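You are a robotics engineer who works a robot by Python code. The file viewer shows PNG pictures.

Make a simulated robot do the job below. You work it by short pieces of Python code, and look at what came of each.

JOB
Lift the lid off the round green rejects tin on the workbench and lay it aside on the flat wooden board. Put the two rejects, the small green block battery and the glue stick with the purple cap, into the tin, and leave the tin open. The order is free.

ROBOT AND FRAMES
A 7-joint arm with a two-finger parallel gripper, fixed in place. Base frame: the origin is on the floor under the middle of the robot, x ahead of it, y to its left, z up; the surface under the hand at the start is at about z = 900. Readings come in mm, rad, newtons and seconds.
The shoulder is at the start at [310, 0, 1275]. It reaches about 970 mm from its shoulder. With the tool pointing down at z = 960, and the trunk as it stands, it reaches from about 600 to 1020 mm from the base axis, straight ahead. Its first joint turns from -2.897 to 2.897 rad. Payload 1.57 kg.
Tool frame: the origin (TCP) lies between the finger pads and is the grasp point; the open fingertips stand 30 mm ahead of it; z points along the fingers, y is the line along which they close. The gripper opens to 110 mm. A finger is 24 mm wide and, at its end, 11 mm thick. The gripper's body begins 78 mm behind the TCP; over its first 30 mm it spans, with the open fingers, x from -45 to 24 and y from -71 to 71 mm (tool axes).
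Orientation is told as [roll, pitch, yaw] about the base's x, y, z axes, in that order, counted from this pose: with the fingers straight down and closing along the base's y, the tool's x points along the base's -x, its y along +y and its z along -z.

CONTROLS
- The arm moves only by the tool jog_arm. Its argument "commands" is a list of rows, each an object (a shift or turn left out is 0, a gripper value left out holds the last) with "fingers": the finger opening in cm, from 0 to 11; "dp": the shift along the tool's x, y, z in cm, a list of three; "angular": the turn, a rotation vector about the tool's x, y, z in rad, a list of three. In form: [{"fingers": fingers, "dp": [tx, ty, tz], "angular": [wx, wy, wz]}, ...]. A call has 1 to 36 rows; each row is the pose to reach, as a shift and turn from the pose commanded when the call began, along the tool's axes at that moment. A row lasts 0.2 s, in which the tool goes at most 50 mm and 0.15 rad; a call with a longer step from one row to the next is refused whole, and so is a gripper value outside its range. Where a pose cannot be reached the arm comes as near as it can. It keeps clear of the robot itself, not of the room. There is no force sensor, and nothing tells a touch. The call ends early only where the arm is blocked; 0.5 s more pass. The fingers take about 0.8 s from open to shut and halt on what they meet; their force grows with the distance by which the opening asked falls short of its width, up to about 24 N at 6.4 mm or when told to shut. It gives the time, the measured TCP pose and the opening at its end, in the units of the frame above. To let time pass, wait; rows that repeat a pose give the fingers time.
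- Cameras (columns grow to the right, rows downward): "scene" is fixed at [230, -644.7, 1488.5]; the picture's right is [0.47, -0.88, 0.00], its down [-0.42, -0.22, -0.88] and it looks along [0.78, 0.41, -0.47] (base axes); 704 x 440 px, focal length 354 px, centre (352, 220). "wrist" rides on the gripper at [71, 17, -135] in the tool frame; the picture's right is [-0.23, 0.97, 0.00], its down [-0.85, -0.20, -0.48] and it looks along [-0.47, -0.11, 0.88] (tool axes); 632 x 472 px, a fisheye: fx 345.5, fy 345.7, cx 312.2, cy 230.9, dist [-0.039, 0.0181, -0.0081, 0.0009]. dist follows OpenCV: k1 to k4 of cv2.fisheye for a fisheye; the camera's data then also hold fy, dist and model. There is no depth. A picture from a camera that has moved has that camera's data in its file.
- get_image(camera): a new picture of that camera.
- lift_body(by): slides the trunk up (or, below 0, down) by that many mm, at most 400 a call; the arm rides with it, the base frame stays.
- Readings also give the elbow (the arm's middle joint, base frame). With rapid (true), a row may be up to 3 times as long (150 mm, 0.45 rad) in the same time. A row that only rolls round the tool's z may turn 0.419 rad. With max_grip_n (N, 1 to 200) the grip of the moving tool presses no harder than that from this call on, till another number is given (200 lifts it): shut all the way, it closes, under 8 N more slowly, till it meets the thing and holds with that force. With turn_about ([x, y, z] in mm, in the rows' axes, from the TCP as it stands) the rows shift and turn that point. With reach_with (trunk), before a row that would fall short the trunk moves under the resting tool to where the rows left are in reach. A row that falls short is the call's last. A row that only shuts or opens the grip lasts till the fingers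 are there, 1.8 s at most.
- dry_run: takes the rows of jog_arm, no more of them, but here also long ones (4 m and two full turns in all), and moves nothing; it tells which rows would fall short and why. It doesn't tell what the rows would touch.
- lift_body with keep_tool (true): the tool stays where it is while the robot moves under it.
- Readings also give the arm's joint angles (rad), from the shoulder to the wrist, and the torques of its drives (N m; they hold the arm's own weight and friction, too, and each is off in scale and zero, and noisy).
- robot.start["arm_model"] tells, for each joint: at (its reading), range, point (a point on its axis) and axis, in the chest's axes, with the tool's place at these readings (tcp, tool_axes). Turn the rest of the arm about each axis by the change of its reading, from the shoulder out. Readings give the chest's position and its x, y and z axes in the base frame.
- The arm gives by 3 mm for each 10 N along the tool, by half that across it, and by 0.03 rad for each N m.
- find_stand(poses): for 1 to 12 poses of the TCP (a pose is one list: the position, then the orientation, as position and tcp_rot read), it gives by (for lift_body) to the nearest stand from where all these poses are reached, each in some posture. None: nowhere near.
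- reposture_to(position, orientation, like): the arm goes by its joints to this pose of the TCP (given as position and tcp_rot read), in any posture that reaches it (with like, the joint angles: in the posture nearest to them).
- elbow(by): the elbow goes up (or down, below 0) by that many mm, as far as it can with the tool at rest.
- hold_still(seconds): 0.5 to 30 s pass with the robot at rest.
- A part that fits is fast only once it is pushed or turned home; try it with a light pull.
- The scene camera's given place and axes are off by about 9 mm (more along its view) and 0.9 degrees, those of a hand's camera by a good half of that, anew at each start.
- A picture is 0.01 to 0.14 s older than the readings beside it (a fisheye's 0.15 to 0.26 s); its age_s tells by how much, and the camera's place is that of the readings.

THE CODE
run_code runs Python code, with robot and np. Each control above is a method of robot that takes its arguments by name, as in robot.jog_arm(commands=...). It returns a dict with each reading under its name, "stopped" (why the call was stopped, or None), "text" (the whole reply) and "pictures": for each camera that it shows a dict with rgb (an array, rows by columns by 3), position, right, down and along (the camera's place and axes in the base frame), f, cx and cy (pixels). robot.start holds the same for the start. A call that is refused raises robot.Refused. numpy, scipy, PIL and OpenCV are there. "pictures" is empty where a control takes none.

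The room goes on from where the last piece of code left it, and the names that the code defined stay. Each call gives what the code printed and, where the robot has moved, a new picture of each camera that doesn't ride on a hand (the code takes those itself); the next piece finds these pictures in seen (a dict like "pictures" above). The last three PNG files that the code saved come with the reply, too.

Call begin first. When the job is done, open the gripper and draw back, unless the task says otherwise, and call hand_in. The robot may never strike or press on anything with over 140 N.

Request:
begin()

```text
The code runs in /workdir/runs/start0.
clock: 0.0
position: [532.7, -445.8, 1289.4]
tcp_rot: [-0.001, 0.001, 0.001]
grip_width: 110.1
joint angles: [0.297, 1.963, 1.279, 1.583, 1.159, 1.834, 1.148]
joint torques: [0.19, 17.36, -9.66, -1.5, -0.21, 0.04, 0.12]
elbow: [631.6, -134.0, 1432.5]
trunk travel left (down, up): [-450.0, 160.0]
chest position: [310.7, -0.4, 1273.9]
chest axes: [[1.0, 0.0002, -0.0006], [-0.0002, 1.0, 0.0005], [0.0006, -0.0005, 1.0]]
at 0 s; pictures: scene
```

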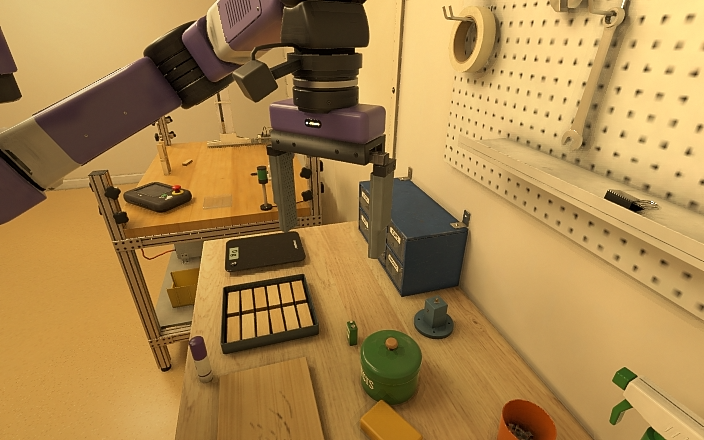

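```python
from PIL import Image
s=robot.start
for k,v in s.items():
    if k!='pictures': print(k,v)
for k,p in s['pictures'].items():
    print(k,{a:b for a,b in p.items() if a!='rgb'})
r=robot.get_image(camera='wrist')
w=r['pictures']['wrist']
print({a:b for a,b in w.items() if a!='rgb'})
Image.fromarray(w['rgb']).save('w0.png')
sc=s['pictures']['scene']
Image.fromarray(sc['rgb']).crop((150,200,600,440)).resize((1575,840),Image.LANCZOS).save('s0.png')
```

```text
stopped None
text clock: 0.0
position: [532.7, -445.8, 1289.4]
tcp_rot: [-0.001, 0.001, 0.001]
grip_width: 110.1
joint angles: [0.297, 1.963, 1.279, 1.583, 1.159, 1.834, 1.148]
joint torques: [0.19, 17.36, -9.66, -1.5, -0.21, 0.04, 0.12]
elbow: [631.6, -134.0, 1432.5]
trunk travel left (down, up): [-450.0, 160.0]
chest position: [310.7, -0.4, 1273.9]
chest axes: [[1.0, 0.0002, -0.0006], [-0.0002, 1.0, 0.0005], [0.0006, -0.0005, 1.0]]
clock 0.0
position [532.7, -445.8, 1289.4]
tcp_rot [-0.001, 0.001, 0.001]
grip_width 110.1
joint angles [0.297, 1.963, 1.279, 1.583, 1.159, 1.834, 1.148]
joint torques [0.19, 17.36, -9.66, -1.5, -0.21, 0.04, 0.12]
elbow [631.6, -134.0, 1432.5]
trunk travel left (down, up) [-450.0, 160.0]
chest position [310.7, -0.4, 1273.9]
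chest axes [[1.0, 0.0002, -0.0006], [-0.0002, 1.0, 0.0005], [0.0006, -0.0005, 1.0]]
arm_model {'at': [0.29653, 1.96367, 1.27968, 1.58319, 1.15907, 1.83364, 1.14843], 'range': [[-2.86234, 2.86234], [-1.46608, 2.16421], [-2.56563, 2.56563], [0.03491, 2.56563], [-2.86234, 2.86234], [-2.00713, 2.00713], [-3.00197, 3.00197]], 'point': [[-0.8, 0.7, 100.9], [-0.7, 0.7, 0.9], [100.4, -30.2, 44.9], [321.7, -135.8, 157.4], [312.2, -241.9, 200.3], [221.1, -444.5, 260.3], [221.1, -444.5, 190.3]], 'axis': [[0.0006, -0.0005, -1.0], [-0.2921, -0.9564, 0.0003], [0.8833, -0.2697, 0.3835], [0.2675, -0.3821, -0.8846], [-0.396, -0.8805, 0.2605], [0.9121, -0.4101, 0.0005], [0.0002, -0.0009, -1.0]], 'slides': [False, False, False, False, False, False, False], 'tcp': [221.1, -444.7, 17.3], 'tool_axes': [[-1.0, 0.0002, -0.0002], [0.0002, 1.0, -0.0009], [0.0002, -0.0009, -1.0]]}
scene {'position': array([ 230. , -644.7, 1488.5]), 'right': array([ 0.4663, -0.8846,  0.    ]), 'down': array([-0.4182, -0.2205, -0.8812]), 'along': array([ 0.7795,  0.4109, -0.4728]), 'f': 354.5, 'cx': 352.0, 'cy': 220.0, 'age_s': 0.101}
wrist {'position': array([ 461.5, -430.3, 1425.5]), 'right': array([2.282e-01, 9.737e-01, 7.000e-04]), 'down': array([ 0.8555, -0.2009,  0.4774]), 'along': array([ 0.465 , -0.1084, -0.8787]), 'f': 345.5, 'cx': 312.2, 'cy': 230.9, 'fy': 345.7, 'dist': array([-0.039 ,  0.0181, -0.0081,  0.0009]), 'model': 'fisheye', 'age_s': 0.171}
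{'position': array([ 461.5, -430.3, 1425.5]), 'right': array([2.282e-01, 9.737e-01, 7.000e-04]), 'down': array([ 0.8555, -0.2009,  0.4774]), 'along': array([ 0.465 , -0.1084, -0.8787]), 'f': 345.5, 'cx': 312.2, 'cy': 230.9, 'fy': 345.7, 'dist': array([-0.039 ,  0.0181, -0.0081,  0.0009]), 'model': 'fisheye', 'age_s': 0.171}
at 0 s; pictures: w0.png, s0.png
```

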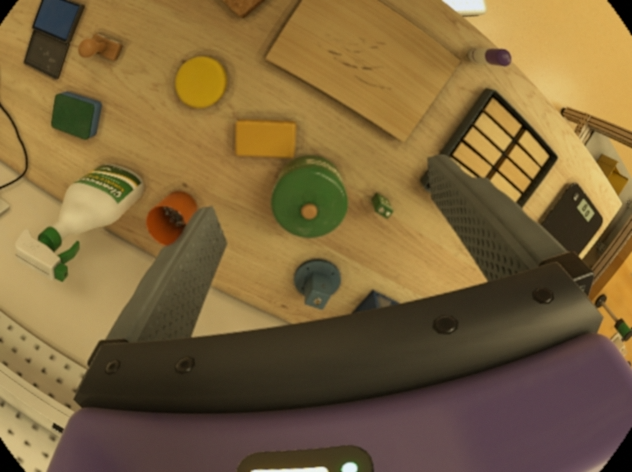

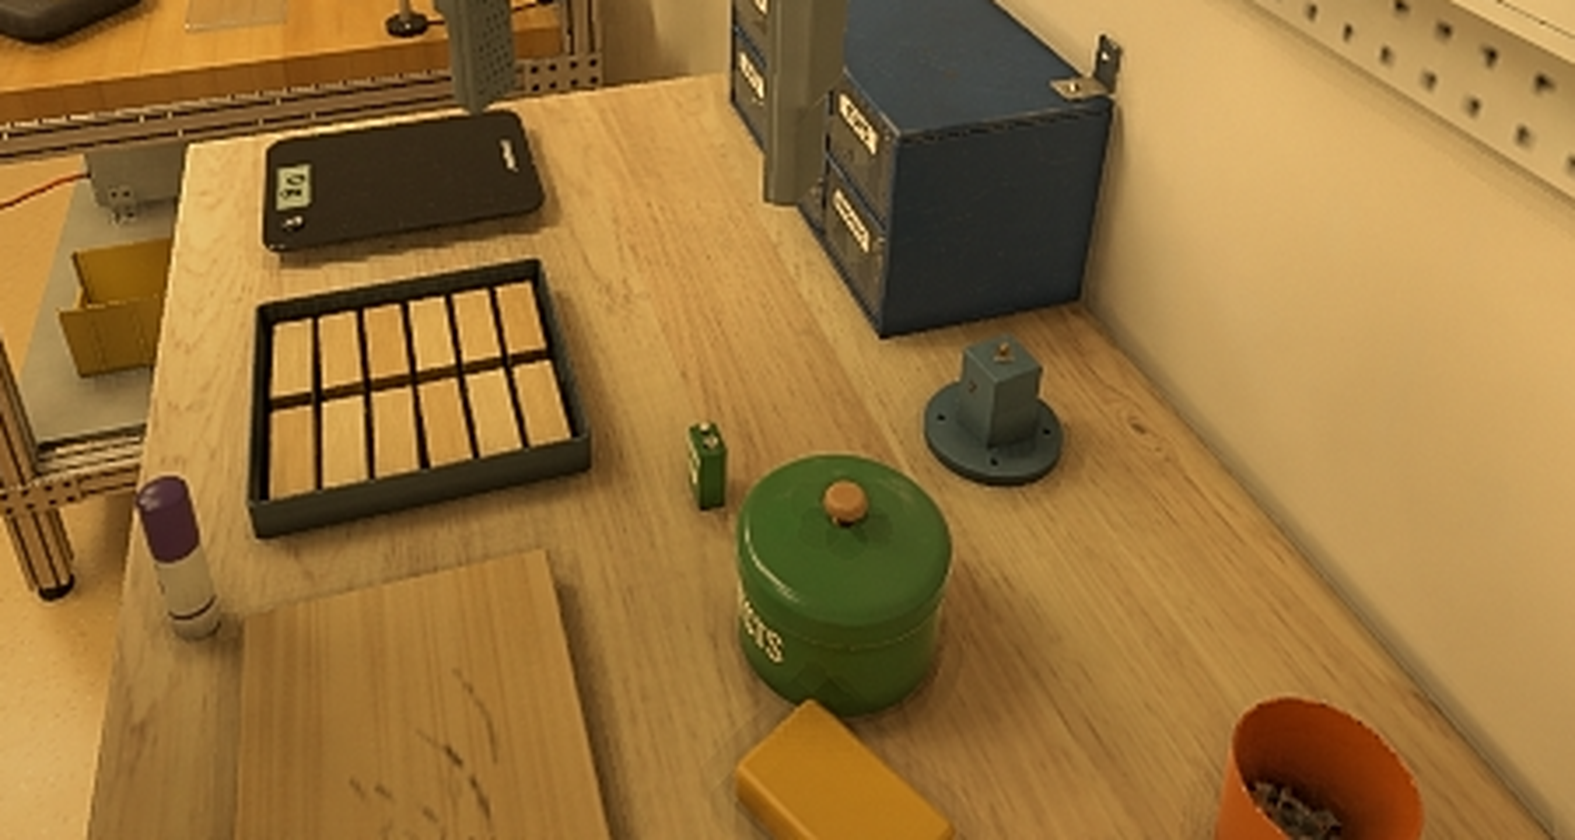

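```python
import cv2
from scipy.spatial.transform import Rotation as Rot
def ray(p,u,v):
    if p.get('model')=='fisheye':
        K=np.array([[p['f'],0,p['cx']],[0,p['fy'],p['cy']],[0,0,1]])
        x,y=cv2.fisheye.undistortPoints(np.array([[[u,v]]],float),K,np.array(p['dist'],float))[0,0]
    else:
        x=(u-p['cx'])/p['f'];y=(v-p['cy'])/p['f']
    d=x*np.array(p['right'])+y*np.array(p['down'])+np.array(p['along'])
    return np.array(p['position'],float),d/np.linalg.norm(d)
def onz(p,u,v,z):
    o,d=ray(p,u,v); return o+d*(z-o[2])/d[2]
def proj(p,X):
    X=np.atleast_2d(np.array(X,float))-p['position']
    c=np.stack([X@p['right'],X@p['down'],X@p['along']],1)
    if p.get('model')=='fisheye':
        r=np.hypot(c[:,0],c[:,1]);th=np.arctan2(r,c[:,2]);k=p['dist']
        td=th*(1+k[0]*th**2+k[1]*th**4+k[2]*th**6+k[3]*th**8)
        return np.stack([p['f']*td*c[:,0]/r+p['cx'],p['fy']*td*c[:,1]/r+p['cy']],1)
    return np.stack([p['f']*c[:,0]/c[:,2]+p['cx'],p['f']*c[:,1]/c[:,2]+p['cy']],1)
def tri(obs):
    A=np.zeros((3,3));b=np.zeros(3);rs=[]
    for p,u,v in obs:
        o,d=ray(p,u,v);M=np.eye(3)-np.outer(d,d);A+=M;b+=M@o;rs.append((o,M))
    X=np.linalg.solve(A,b)
    return X.round(1),[round(float(np.linalg.norm(M@(X-o))),1) for o,M in rs]
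def S(u,v): return (sc,150+u/3.5,200+v/3.5)
print('knob',tri([S(845,498),(w,309,211)]))
print('batt top',tri([S(707,435),(w,385,209)]))
print('glue top',tri([S(163,490),(w,505,57)]))
print('glue bot',tri([S(198,625),(w,470,55)]))
print('board c1',tri([S(545,549),(w,404,140)]))
print('board c2',tri([S(243,615),(w,463,58)]))
print('fixture',tri([S(1003,350),(w,316,300)]))
for n,(u,v) in dict(b1=(404,140),b2=(463,58),b3=(266,58)).items(): print(n,onz(w,u,v,910))
Image.fromarray(w['rgb']).crop((220,0,540,320)).resize((1280,1280),Image.LANCZOS).save('w0z.png')
```

```text
knob (array([ 669.1, -487.1,  983.9]), [7.4, 7.4])
batt top (array([ 717. , -376.6,  935.2]), [10.7, 10.7])
glue top (array([ 492.3, -192.8, 1017.7]), [8.6, 8.6])
glue bot (array([ 491.3, -194.8,  918.5]), [5.9, 5.9])
board c1 (array([ 614.2, -327.6,  918.5]), [10.1, 10.1])
board c2 (array([ 496.4, -220.3,  936.7]), [10.4, 10.4])
fixture (array([ 863.2, -520.2,  945.9]), [7.8, 7.8])
b1 [ 610.18264884 -317.92827051  910.        ]
b2 [ 492.55650477 -198.73550734  910.        ]
b3 [ 441.19403076 -494.02263719  910.        ]
at 0 s; pictures: w0z.png
```

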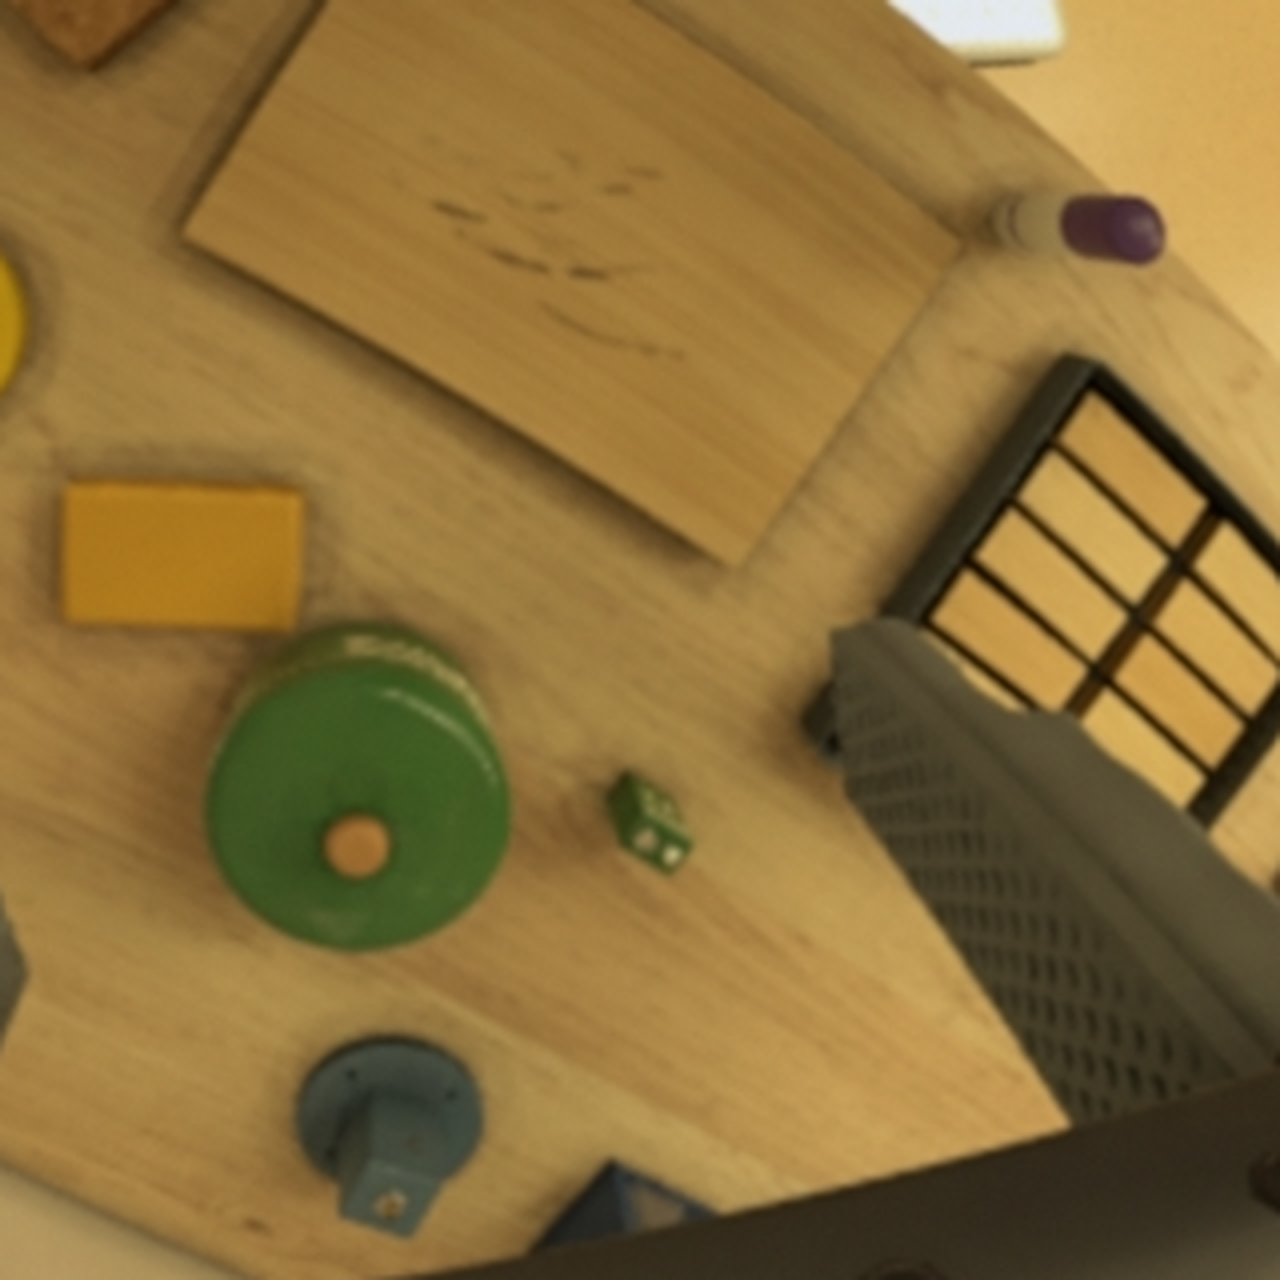

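```python
for uv in [(460,286),(590,440),(205,241),(178,440),(360,222)]: print(uv,onz(sc,*uv,900).round())
R0=np.diag([-1.,1,-1])
def Rof(rpy): return Rot.from_euler('xyz',rpy).as_matrix()@R0
def rpyof(R): return Rot.from_matrix(R@R0.T).as_euler('xyz')
state=dict(r=s)
cmd=dict(p=np.array(s['position'],float),R=Rof(s['tcp_rot']))
def rows_to(p,R,step=30,astep=0.1,fingers=None,p0=None,Rs=None,smooth=True):
    p0=cmd['p'] if p0 is None else p0; Rs=cmd['R'] if Rs is None else Rs
    d=Rs.T@(np.array(p,float)-p0); a=Rot.from_matrix(Rs.T@R).as_rotvec()
    n=max(1,int(np.ceil(max(np.linalg.norm(d)/step,np.linalg.norm(a)/astep))))
    if smooth and n>1:
        n=min(36,n+2)
        v=np.ones(n); v[0]=v[-1]=0.4
        if n>5: v[1]=v[-2]=0.8
        t=np.cumsum(v)/v.sum()
    else: t=np.arange(1,n+1)/n
    out=[]
    for x in t:
        row=dict(dp=[float(q) for q in d*x/10],angular=[float(q) for q in a*x])
        if fingers is not None: row['fingers']=fingers
        out.append(row)
    return out
def show(r):
    print('t',r['clock'],'pos',r['position'],'rot',r['tcp_rot'],'grip',r['grip_width'],'stopped',r['stopped'],'\n  q',r['joint angles'],'elbow',r['elbow'])
def go(p,rpy=None,step=30,astep=0.1,fingers=None,quiet=False,**kw):
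    R=cmd['R'] if rpy is None else Rof(rpy)
    r=robot.jog_arm(commands=rows_to(p,R,step,astep,fingers),**kw)
    state['r']=r
    err=np.linalg.norm(np.array(r['position'])-p)
    if r['stopped'] or err>6:
        print('!!',r['text'])
        cmd['p']=np.array(r['position'],float);cmd['R']=Rof(r['tcp_rot'])
    else:
        cmd['p']=np.array(p,float);cmd['R']=R
    if not quiet: show(r)
    return r
def dry(p,rpy):
    r=robot.dry_run(commands=rows_to(p,Rof(rpy)));print(p,rpy,r['text'])
views={}
def snap(name,save=True):
    robot.hold_still(seconds=0.5)
    r=robot.get_image(camera='wrist');p=r['pictures']['wrist']
    p['tcp']=np.array(state['r']['position']);p['rot']=np.array(state['r']['tcp_rot'])
    views[name]=p
    if save: Image.fromarray(p['rgb']).resize((1264,944),Image.LANCZOS).save(name+'.png')
    return p
w['tcp']=np.array(s['position']);w['rot']=np.array(s['tcp_rot']);views['w0']=w
for p,rpy in [([670,-487,1130],[0,0,0]),([670,-487,1000],[0,0,0]),([670,-487,1000],[0,0,-0.6]),([717,-377,940],[0,0,0]),([492,-193,990],[0,0,0]),([492,-193,1150],[0,0,0]),([500,-380,980],[0,0,0])]:
    dry(p,rpy)
```

```text
(460, 286) [1010. -552.  900.]
(590, 440) [ 711. -829.  900.]
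(205, 241) [859. 212. 900.]
(178, 440) [ 398. -236.  900.]
(360, 222) [1200. -165.  900.]
[670, -487, 1130] [0, 0, 0] every row is in reach
[670, -487, 1000] [0, 0, 0] every row is in reach
[670, -487, 1000] [0, 0, -0.6] every row is in reach
[717, -377, 940] [0, 0, 0] every row is in reach
[492, -193, 990] [0, 0, 0] would fall short: row 15, 16 (row 15: joint 4 at its end (1 is at the shoulder); short by 19.0 mm and 0.0 rad; the last pose is in reach with the trunk moved by 100.0 mm; with reach_with the robot looks for a place from which the rows are in reach)
[492, -193, 1150] [0, 0, 0] every row is in reach
[500, -380, 980] [0, 0, 0] every row is in reach
at 0 s; pictures: scene
```

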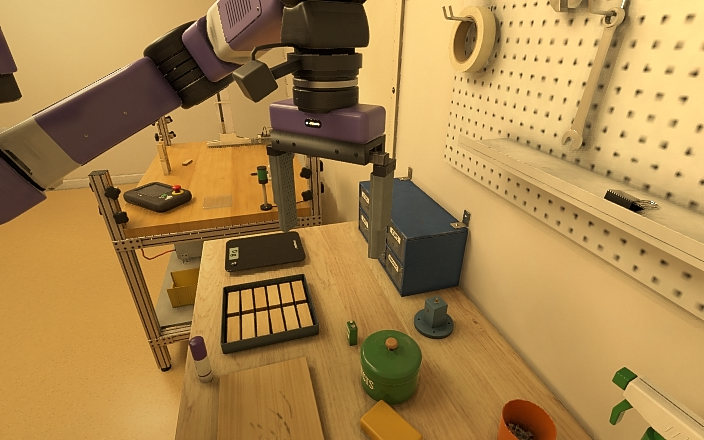

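```python
go([600,-520,1150],[0,0,0]); snap('v1')
go([690,-430,1130],[0,0,0]); snap('v2')
go([590,-290,1150],[0,0,0]); snap('v3')
```

```text
t 2.6 pos [598.8, -519.9, 1152.6] rot [-0.001, 0.001, 0.001] grip 110.1 stopped None 
  q [0.408, 1.765, 1.492, 1.375, 1.393, 1.684, 1.34] elbow [636.3, -182.5, 1353.7]
t 4.9 pos [690.1, -427.7, 1133.4] rot [-0.001, 0.001, 0.001] grip 110.1 stopped None 
  q [0.138, 1.731, 1.487, 1.494, 1.414, 1.665, 1.497] elbow [677.9, -86.8, 1339.1]
t 8.1 pos [590.0, -290.9, 1151.3] rot [-0.001, 0.001, 0.001] grip 110.1 stopped None 
  q [-0.192, 1.772, 1.354, 2.115, 1.286, 1.648, 1.185] elbow [682.0, 34.1, 1359.9]
at 9 s; pictures: scene, v1.png, v2.png, v3.png
```

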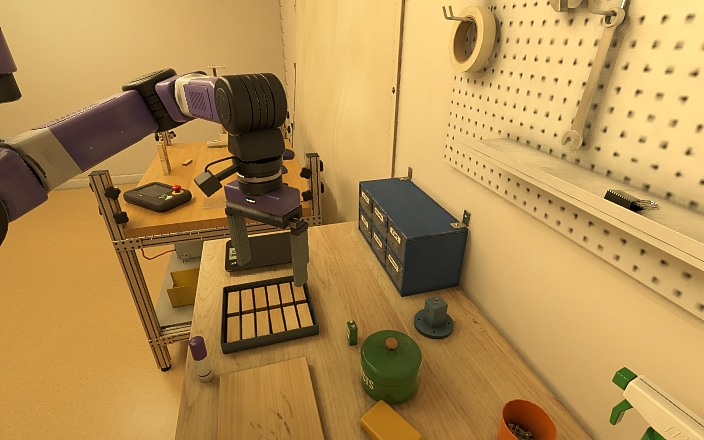

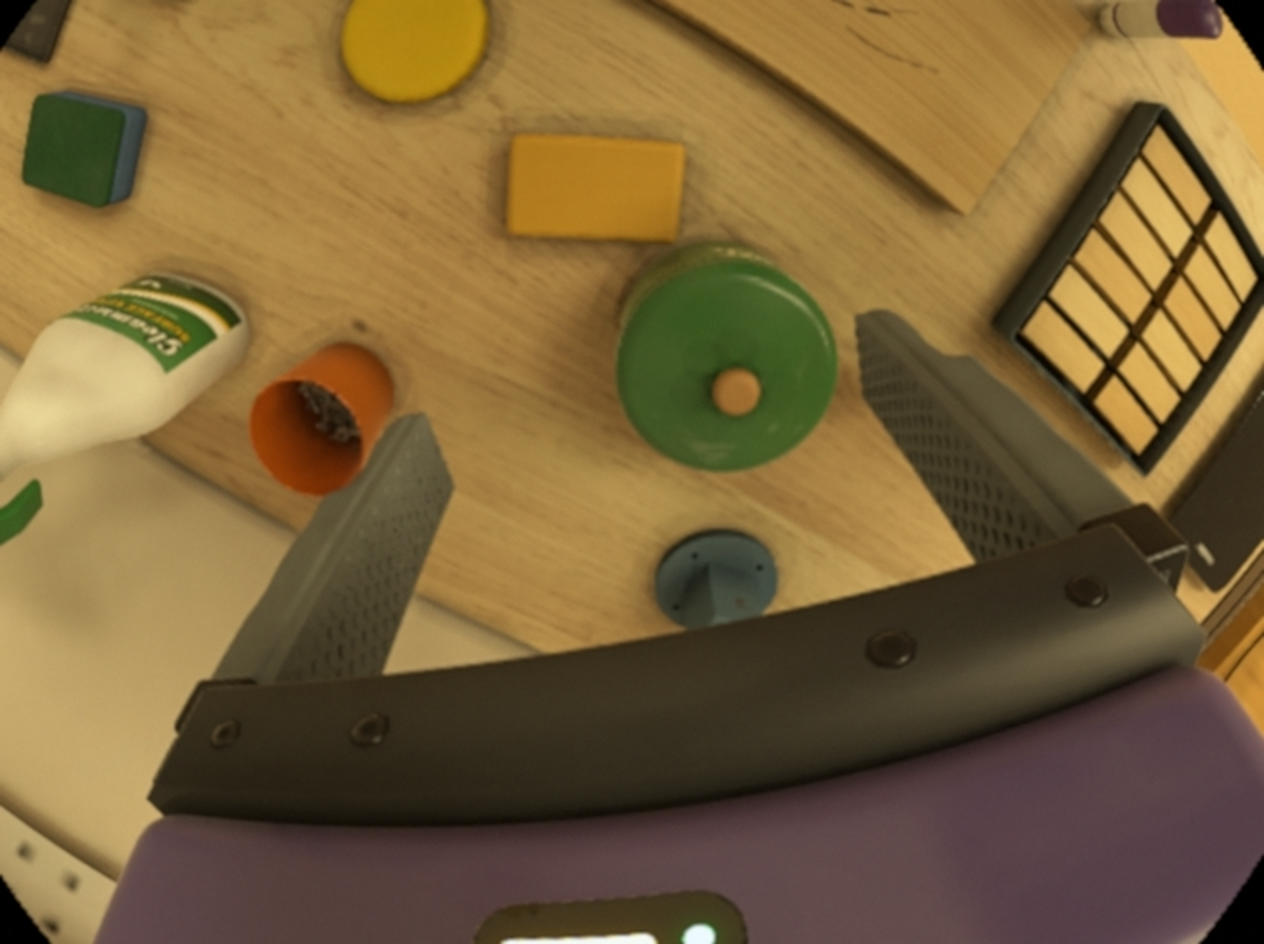

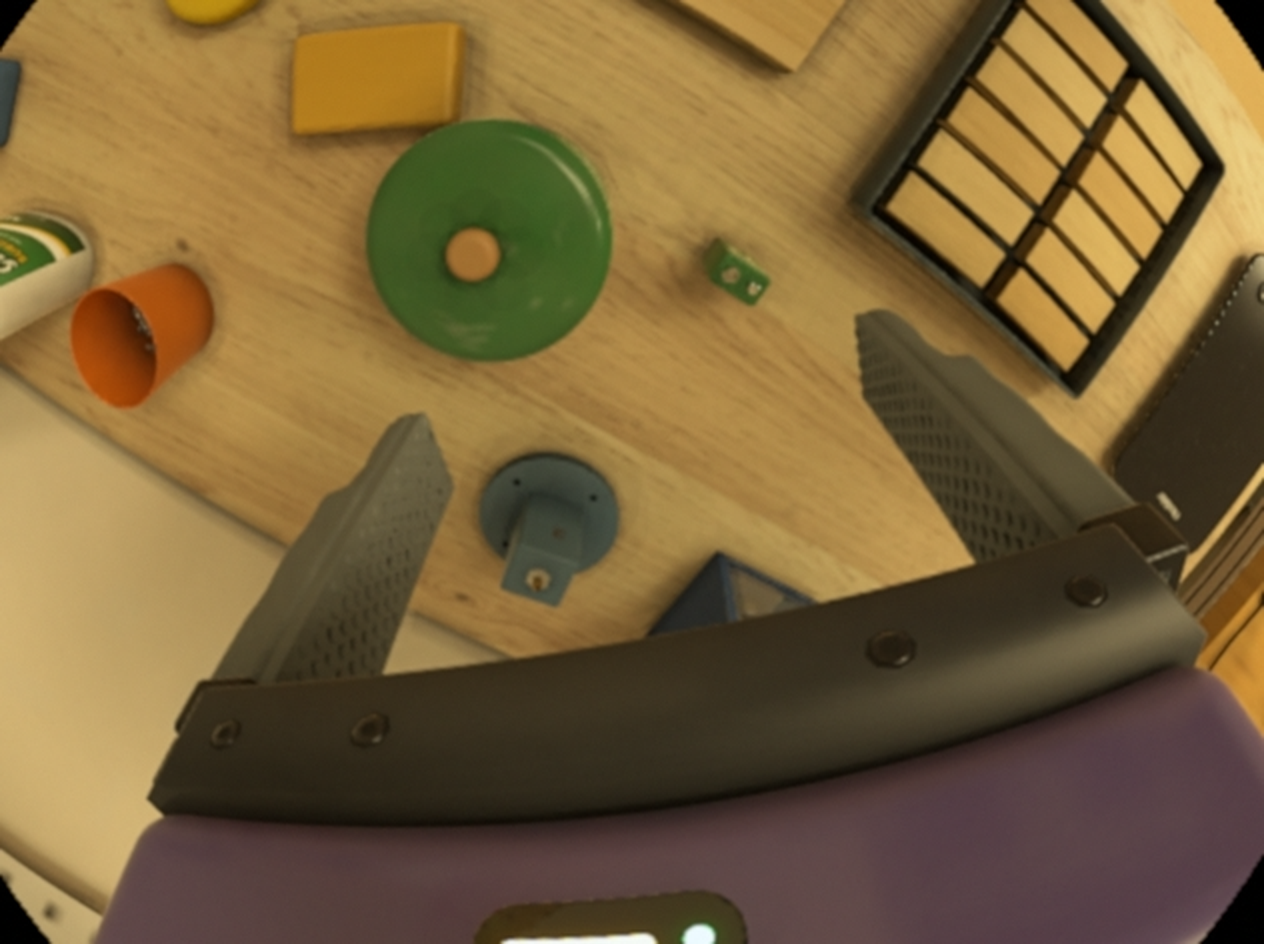

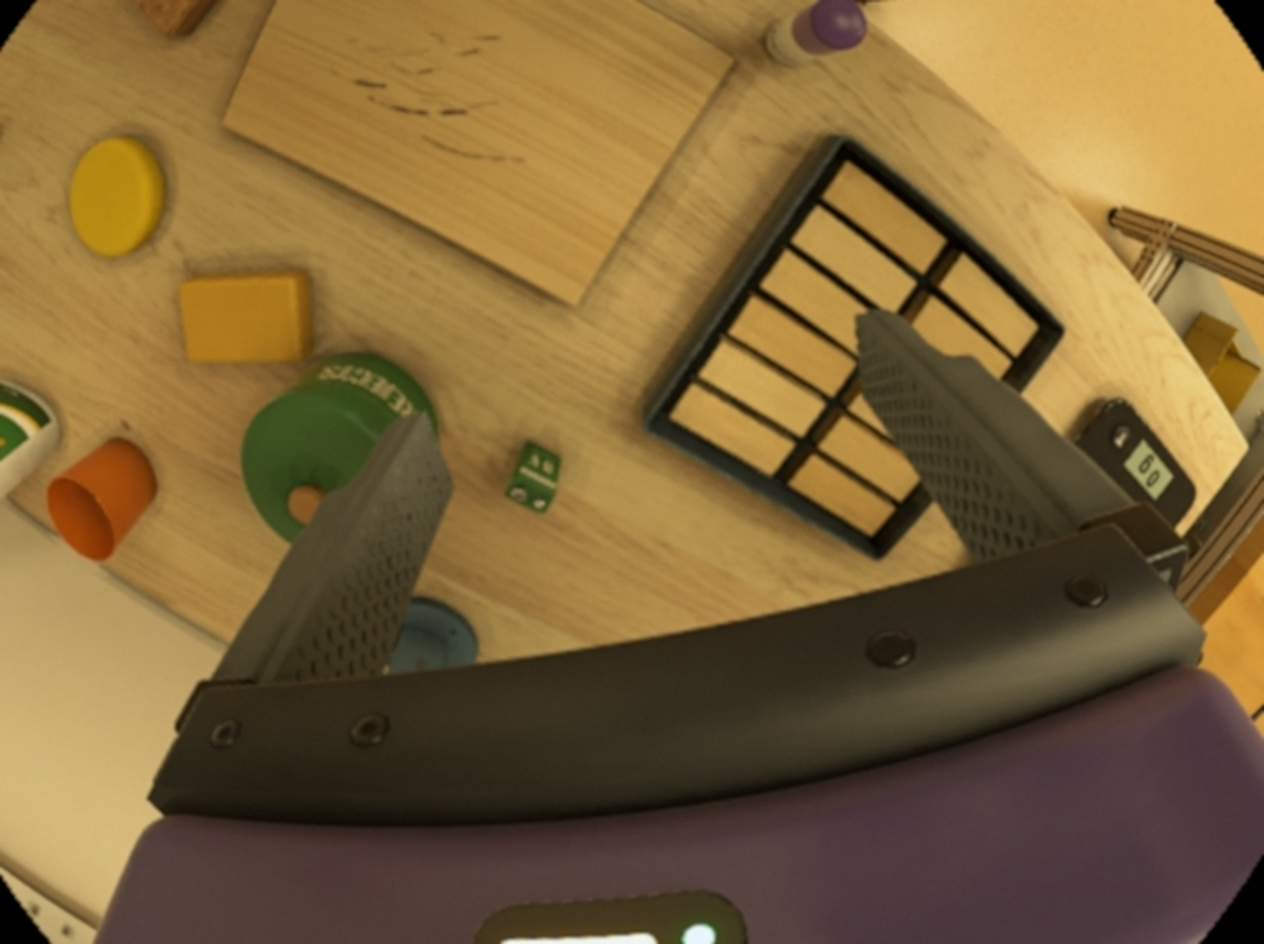

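```python
def snap(name,save=True):
    state['r']=robot.hold_still(seconds=0.5)
    r=robot.get_image(camera='wrist');p=r['pictures']['wrist']
    p['tcp']=np.array(state['r']['position']);p['rot']=np.array(state['r']['tcp_rot'])
    views[name]=p
    if save: Image.fromarray(p['rgb']).resize((1264,944),Image.LANCZOS).save(name+'.png')
    print(name,'rest',p['tcp'],p['rot'],'cam',p['position'])
    return p
snap('v3b',False)
print(views['v3']['position'])
go([530,-290,1150],[0,0,0.8]); snap('v4')
go([620,-420,1130],[0,0,0.8]); snap('v5')
go([620,-400,1130],[0,0,-0.8]); snap('v6')
```

```text
v3b rest [ 589.9 -290.7 1151.3] [-0.001  0.001  0.001] cam [ 519.8 -275.1 1286.6]
[ 519.8 -275.2 1286.6]
t 11.6 pos [529.1, -289.3, 1151.9] rot [0.003, 0.001, 0.798] grip 110.1 stopped None 
  q [-0.157, 1.89, 1.382, 2.244, 1.206, 1.515, 0.234] elbow [674.3, 20.4, 1400.5]
v4 rest [ 531.  -288.6 1151.3] [ 0.003 -0.001  0.798] cam [ 468.6 -330.9 1287.9]
t 14.4 pos [619.0, -419.3, 1132.3] rot [0.005, -0.001, 0.796] grip 110.1 stopped None 
  q [0.122, 1.824, 1.548, 1.71, 1.316, 1.56, 0.511] elbow [673.4, -83.1, 1370.6]
v5 rest [ 619.  -419.2 1132.4] [ 0.003 -0.001  0.796] cam [ 559.6 -458.6 1267.4]
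t 19.0 pos [618.2, -399.8, 1133.3] rot [-0.002, 0.0, -0.798] grip 110.1 stopped None 
  q [0.077, 1.728, 1.443, 1.773, 1.389, 1.66, 2.07] elbow [681.5, -61.5, 1340.4]
v6 rest [ 618.1 -399.8 1133.4] [-0.003 -0.001 -0.795] cam [ 581.5 -338.5 1268.2]
at 19 s; pictures: scene, v4.png, v5.png, v6.png
```

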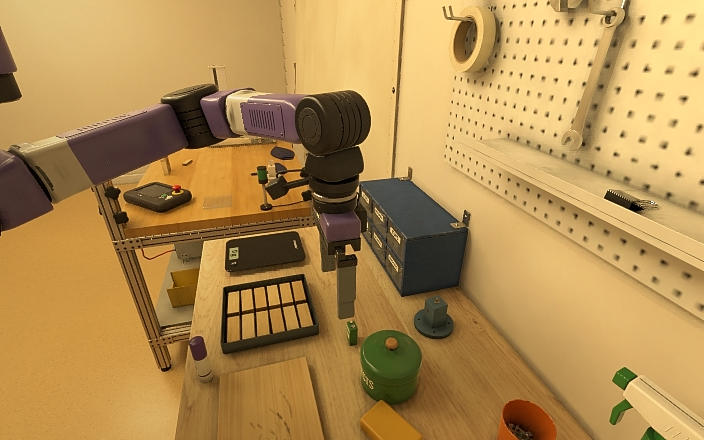

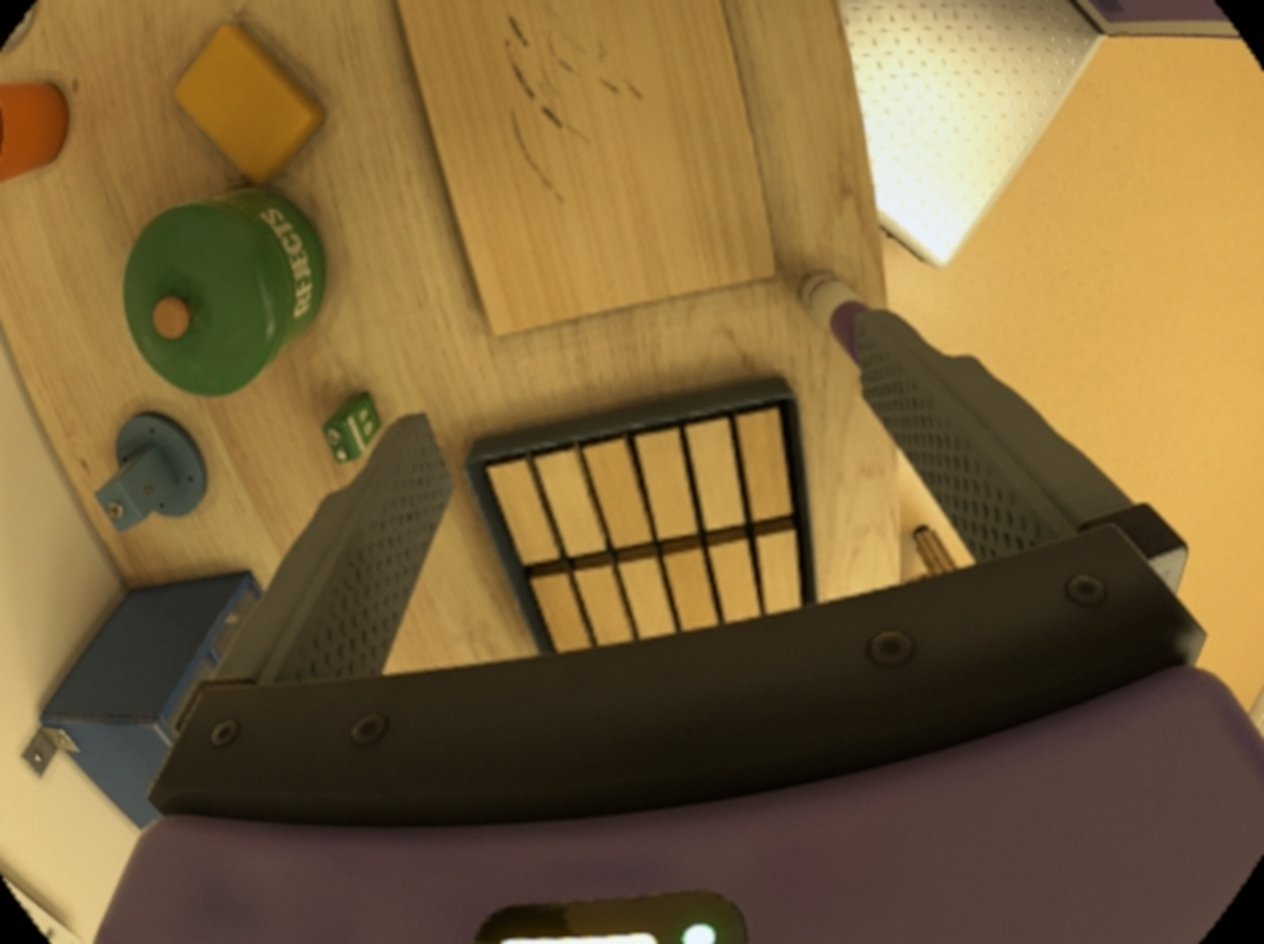

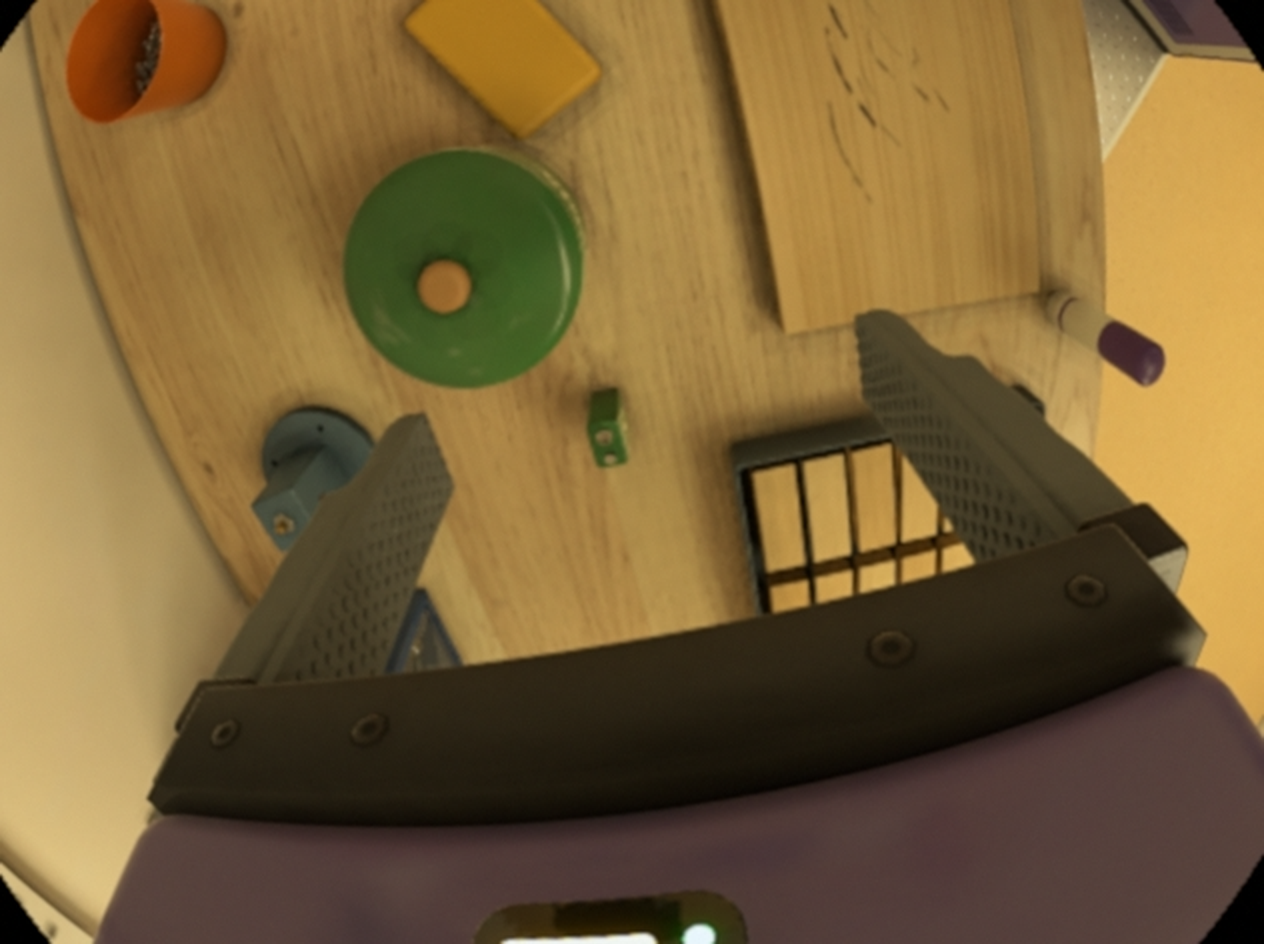

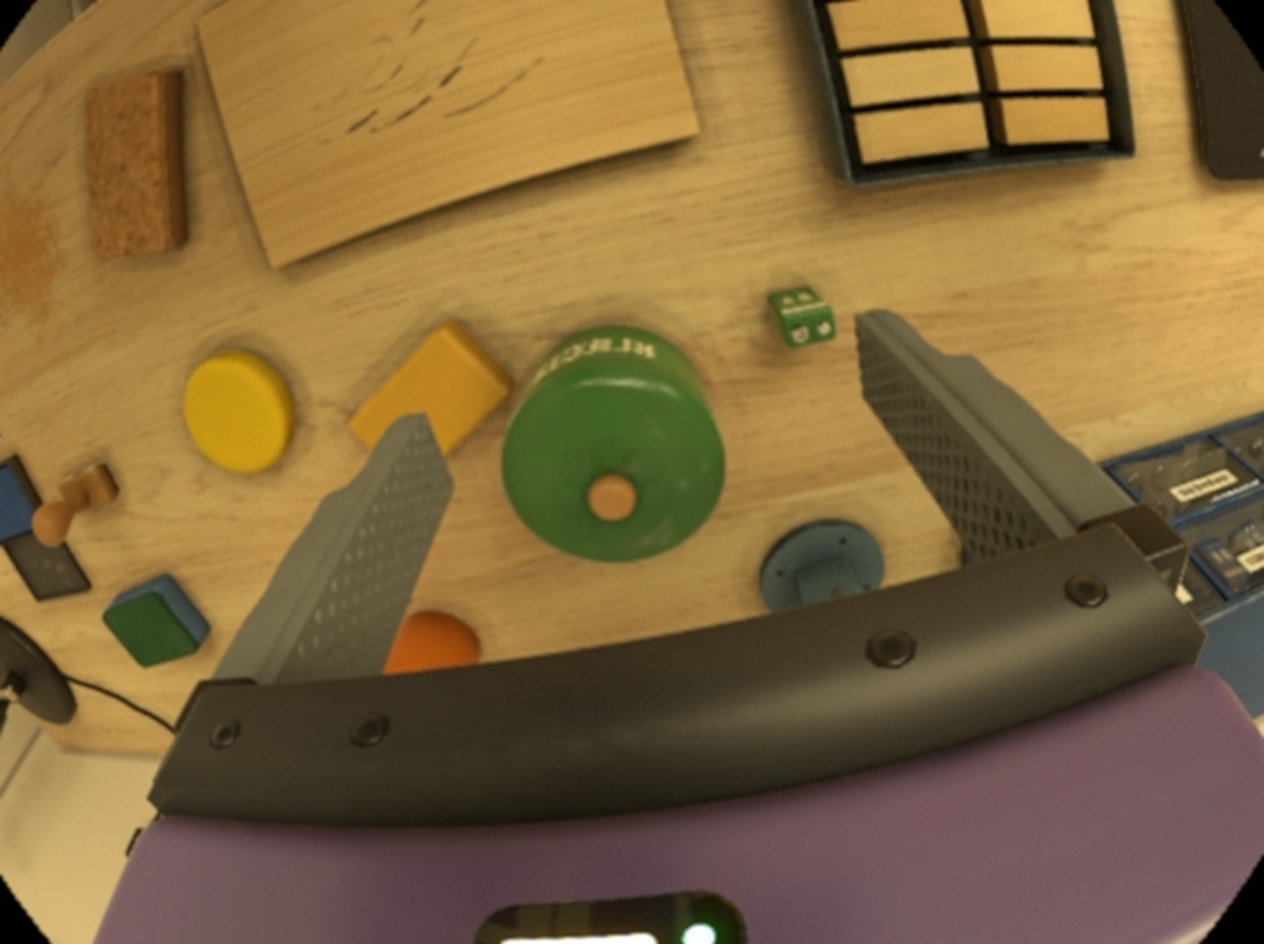

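```python
from scipy.optimize import least_squares
OBS={
'knob':dict(w0=(618,423),v1=(736,391),v2=(473,254),v4=(172,318),v5=(444,287),v6=(612,498)),
'c1':dict(w0=(807.5,284),v1=(964,213),v2=(792,70),v3=(575,304),v4=(496,335),v5=(786,333),v6=(698,133)),
'c2':dict(w0=(921.5,121.5),v3=(733,60),v4=(775,275),v5=(1040,291)),
'c3':dict(w0=(531.5,117.5),v3=(224,123),v6=(273,267)),
'fix':dict(w0=(634.5,602.5),v2=(538,580),v4=(115,509),v5=(284,524)),
'knot':dict(v1=(360,325),v2=(182,245),v3=(125,426),v4=(75,86),v5=(238,9)),
'knot2':dict(v2=(462,597),v4=(85,465),v5=(208,468),w0=(568.5,612)),
'bat':dict(w0=(769.5,424),v2=(742,281),v3=(530,496),v4=(340,444),v5=(607,448),v6=(810,331)),
's1':dict(w0=(733.5,136),v1=(878,11),v3=(454,112),v4=(551,116),v5=(867,114),v6=(451,76)),
's2':dict(w0=(667.5,105.5),v3=(370,84),v4=(519,31),v5=(838,21),v6=(362,122)),
'hole1':dict(v1=(695,556),v2=(517,482),v4=(152,430),v5=(320,428),v6=(780,574)),
'hole2':dict(v1=(759,568),v2=(593,497),v4=(191,479),v6=(843,541)),
}
def corr(p,x):
    q=dict(p);C=np.stack([p['right'],p['down'],p['along']],1)
    q['position']=p['position']+C@x[:3]
    C2=C@Rot.from_rotvec(x[3:6]).as_matrix()
    q['right'],q['down'],q['along']=C2.T
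    return q
def BA():
    names=list(OBS)
    X0=[tri([(views[v],a/2,b/2) for v,(a,b) in OBS[n].items()])[0] for n in names]
    vn=sorted({v for n in names for v in OBS[n]})
    def res(z):
        out=[];cams={}
        for i,v in enumerate(vn):
            e=z[6+3*len(names)+6*i:][:6]
            cams[v]=corr(views[v],z[:6]+e); out+=list(e[:3]/0.8)+list(e[3:]/0.0015)
        for i,n in enumerate(names):
            for v,(a,b) in OBS[n].items():
                out+=list((proj(cams[v],z[6+3*i:9+3*i])[0]-[a/2,b/2])/0.6)
        out+=list(z[:3]/4)+list(z[3:6]/0.007)
        return np.array(out)
    z0=np.r_[np.zeros(6),np.ravel(X0),np.zeros(6*len(vn))]
    sol=least_squares(res,z0,loss='soft_l1',x_scale='jac')
    cov=np.linalg.inv(sol.jac.T@sol.jac);sd=np.sqrt(np.diag(cov))
    print('mount',sol.x[:6].round(4),sd[:6].round(4),'rms',np.sqrt(np.mean(sol.fun**2)))
    P={}
    for i,n in enumerate(names):
        P[n]=sol.x[6+3*i:9+3*i];print(n,X0[i],P[n].round(1),sd[6+3*i:9+3*i].round(1))
    return sol.x[:6],P
mount,P=BA()
def V(n): return corr(views[n],mount)
print('c4',onz(V('v6'),197/2,20/2,P['c1'][2]))
```

```text
mount [-2.6195e+00  2.2518e+00  1.1187e+00 -1.3000e-03 -1.1400e-02  4.2000e-03] [1.2075e+00 2.4266e+00 3.8607e+00 3.2000e-03 3.1000e-03 3.9000e-03] rms 0.4210723281092794
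knob [ 656.1 -482.5 1000.3] [ 657.2 -488.1 1002. ] [1.  1.  4.7]
c1 [ 608.9 -324.8  923.1] [ 611.3 -331.2  924.3] [1.  0.9 4.8]
c2 [ 494.7 -215.6  929. ] [ 499.7 -220.5  927.6] [1.2 1.4 5.1]
c3 [ 444.3 -495.4  919.9] [ 443.4 -499.6  925.6] [1.3 1.4 5.1]
fix [ 832.8 -511.2  974.4] [ 834.3 -517.9  977.2] [3.2 1.8 5.6]
knot [ 601.4 -686.9  905.4] [ 601.6 -690.8  910. ] [1.5 2.2 5.3]
knot2 [ 886.4 -590.3  906.6] [ 887.7 -598.4  909.5] [4.3 2.7 6.6]
bat [ 705.9 -375.5  950.1] [ 706.6 -382.2  953.4] [1.2 1.  4.8]
s1 [ 488.6 -359.8  924.8] [ 491.2 -364.9  926.5] [1.  0.9 4.8]
s2 [ 457.1 -400.7  921.9] [ 459.6 -404.7  926.5] [1.  1.  4.8]
hole1 [ 804.5 -521.9  915.7] [ 804.1 -528.2  919.1] [2.1 1.6 5.2]
hole2 [ 826.  -479.6  916.2] [ 825.9 -487.   917.6] [2.2 1.5 5.3]
c4 [ 331.14475409 -388.42574252  924.33606029]
at 19 s; pictures: none, as the robot has not moved
```

```python
for p,rpy in [([600,-430,1100],[0,-0.6,-0.5]),([600,-380,1130],[0.5,0,0]),([640,-400,1130],[-0.5,0,0]),([620,-400,1130],[0,0.4,0.3])]:
    r=robot.dry_run(commands=rows_to(p,Rof(rpy)));print(p,rpy,r['text'])
go([610,-440,1090],[0,-0.6,-0.5]); snap('v7')
```

```text
[600, -430, 1100] [0, -0.6, -0.5] every row is in reach
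[600, -380, 1130] [0.5, 0, 0] every row is in reach
[640, -400, 1130] [-0.5, 0, 0] every row is in reach
[620, -400, 1130] [0, 0.4, 0.3] every row is in reach
t 21.5 pos [610.3, -440.6, 1092.2] rot [-0.001, -0.597, -0.504] grip 110.1 stopped None 
  q [0.148, 1.759, 1.642, 2.138, 2.033, 1.546, 1.319] elbow [677.2, -93.8, 1345.3]
v7 rest [ 610.1 -440.5 1092.2] [ 0.    -0.596 -0.506] cam [ 498.4 -361.  1163.9]
at 22 s; pictures: scene, v7.png
```

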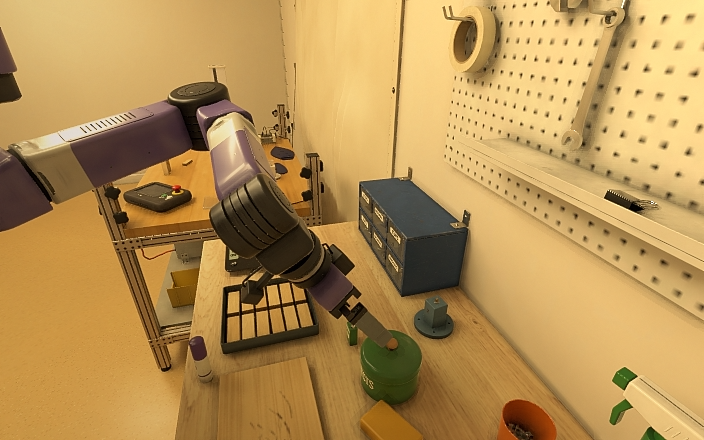

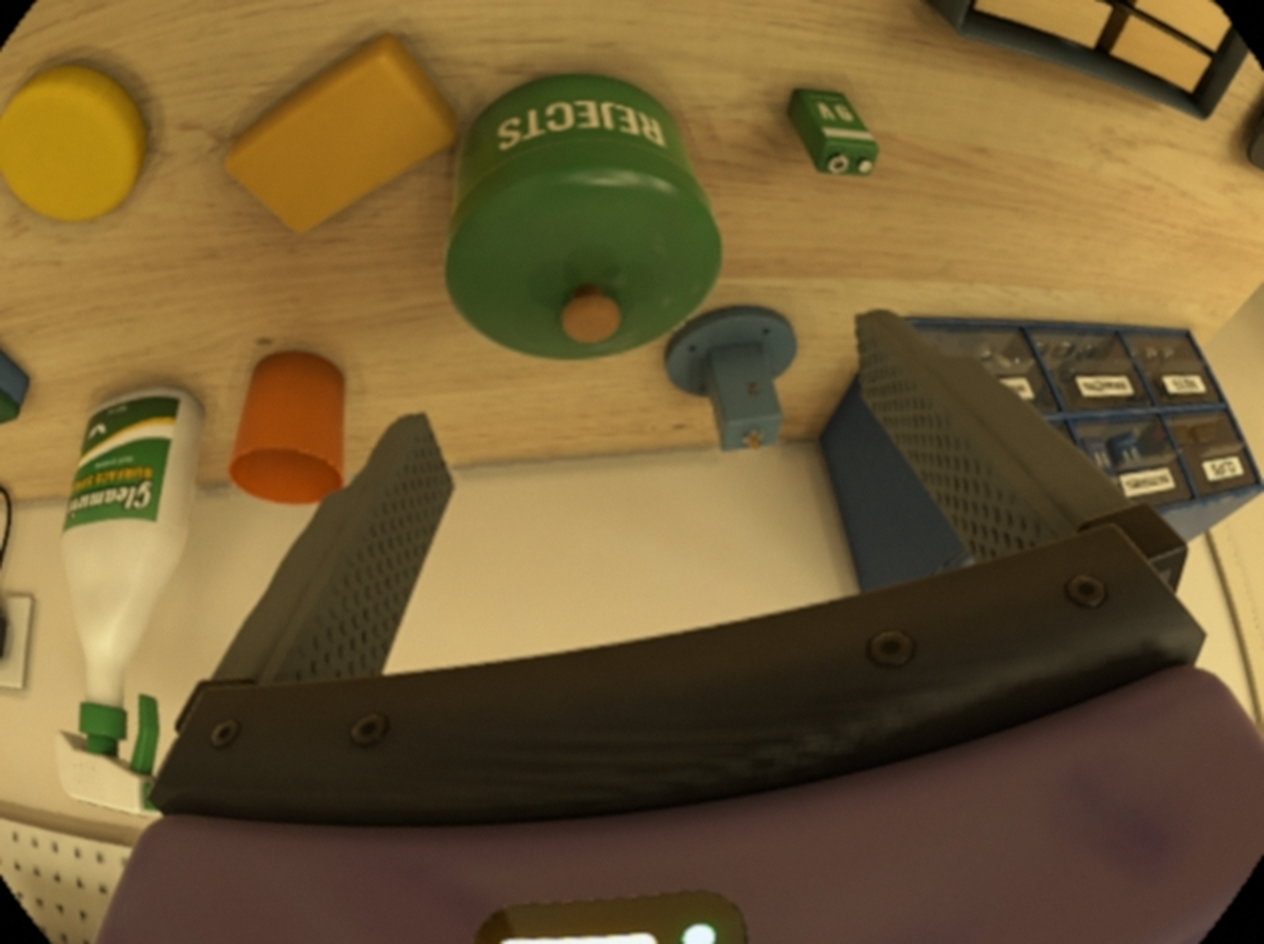

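```python
go([610,-400,1130],[0,0,0]);
go([600,-370,1120],[0.5,0,0]); snap('v8')
go([600,-340,1130],[0,0,0]);
go([590,-330,1120],[0,0.5,0.2]); snap('v9')
```

```text
t 24.4 pos [608.7, -399.6, 1132.0] rot [0.004, 0.0, -0.001] grip 110.1 stopped None 
  q [0.091, 1.695, 1.415, 1.794, 1.415, 1.696, 1.239] elbow [681.0, -74.3, 1329.7]
t 26.3 pos [599.8, -370.3, 1122.8] rot [0.502, -0.003, -0.002] grip 110.1 stopped None 
  q [0.326, 1.871, 1.751, 1.548, 1.138, 1.894, 1.312] elbow [644.7, -152.9, 1381.7]
v8 rest [ 599.8 -370.3 1122.7] [ 0.502 -0.003 -0.002] cam [ 528.2 -422.4 1248.5]
t 28.5 pos [600.0, -340.2, 1132.2] rot [0.001, -0.002, -0.001] grip 110.1 stopped None 
  q [-0.08, 1.874, 1.515, 1.988, 1.272, 1.499, 1.237] elbow [672.1, -11.3, 1388.8]
t 30.5 pos [589.0, -329.2, 1122.4] rot [0.001, 0.499, 0.198] grip 110.1 stopped None 
  q [-0.185, 1.658, 1.477, 1.826, 0.983, 1.503, 1.295] elbow [689.3, 32.1, 1309.3]
v9 rest [ 589.  -329.1 1122.4] [0.002 0.498 0.198] cam [ 587.5 -313.8 1275.8]
at 31 s; pictures: scene, v8.png, v9.png
```

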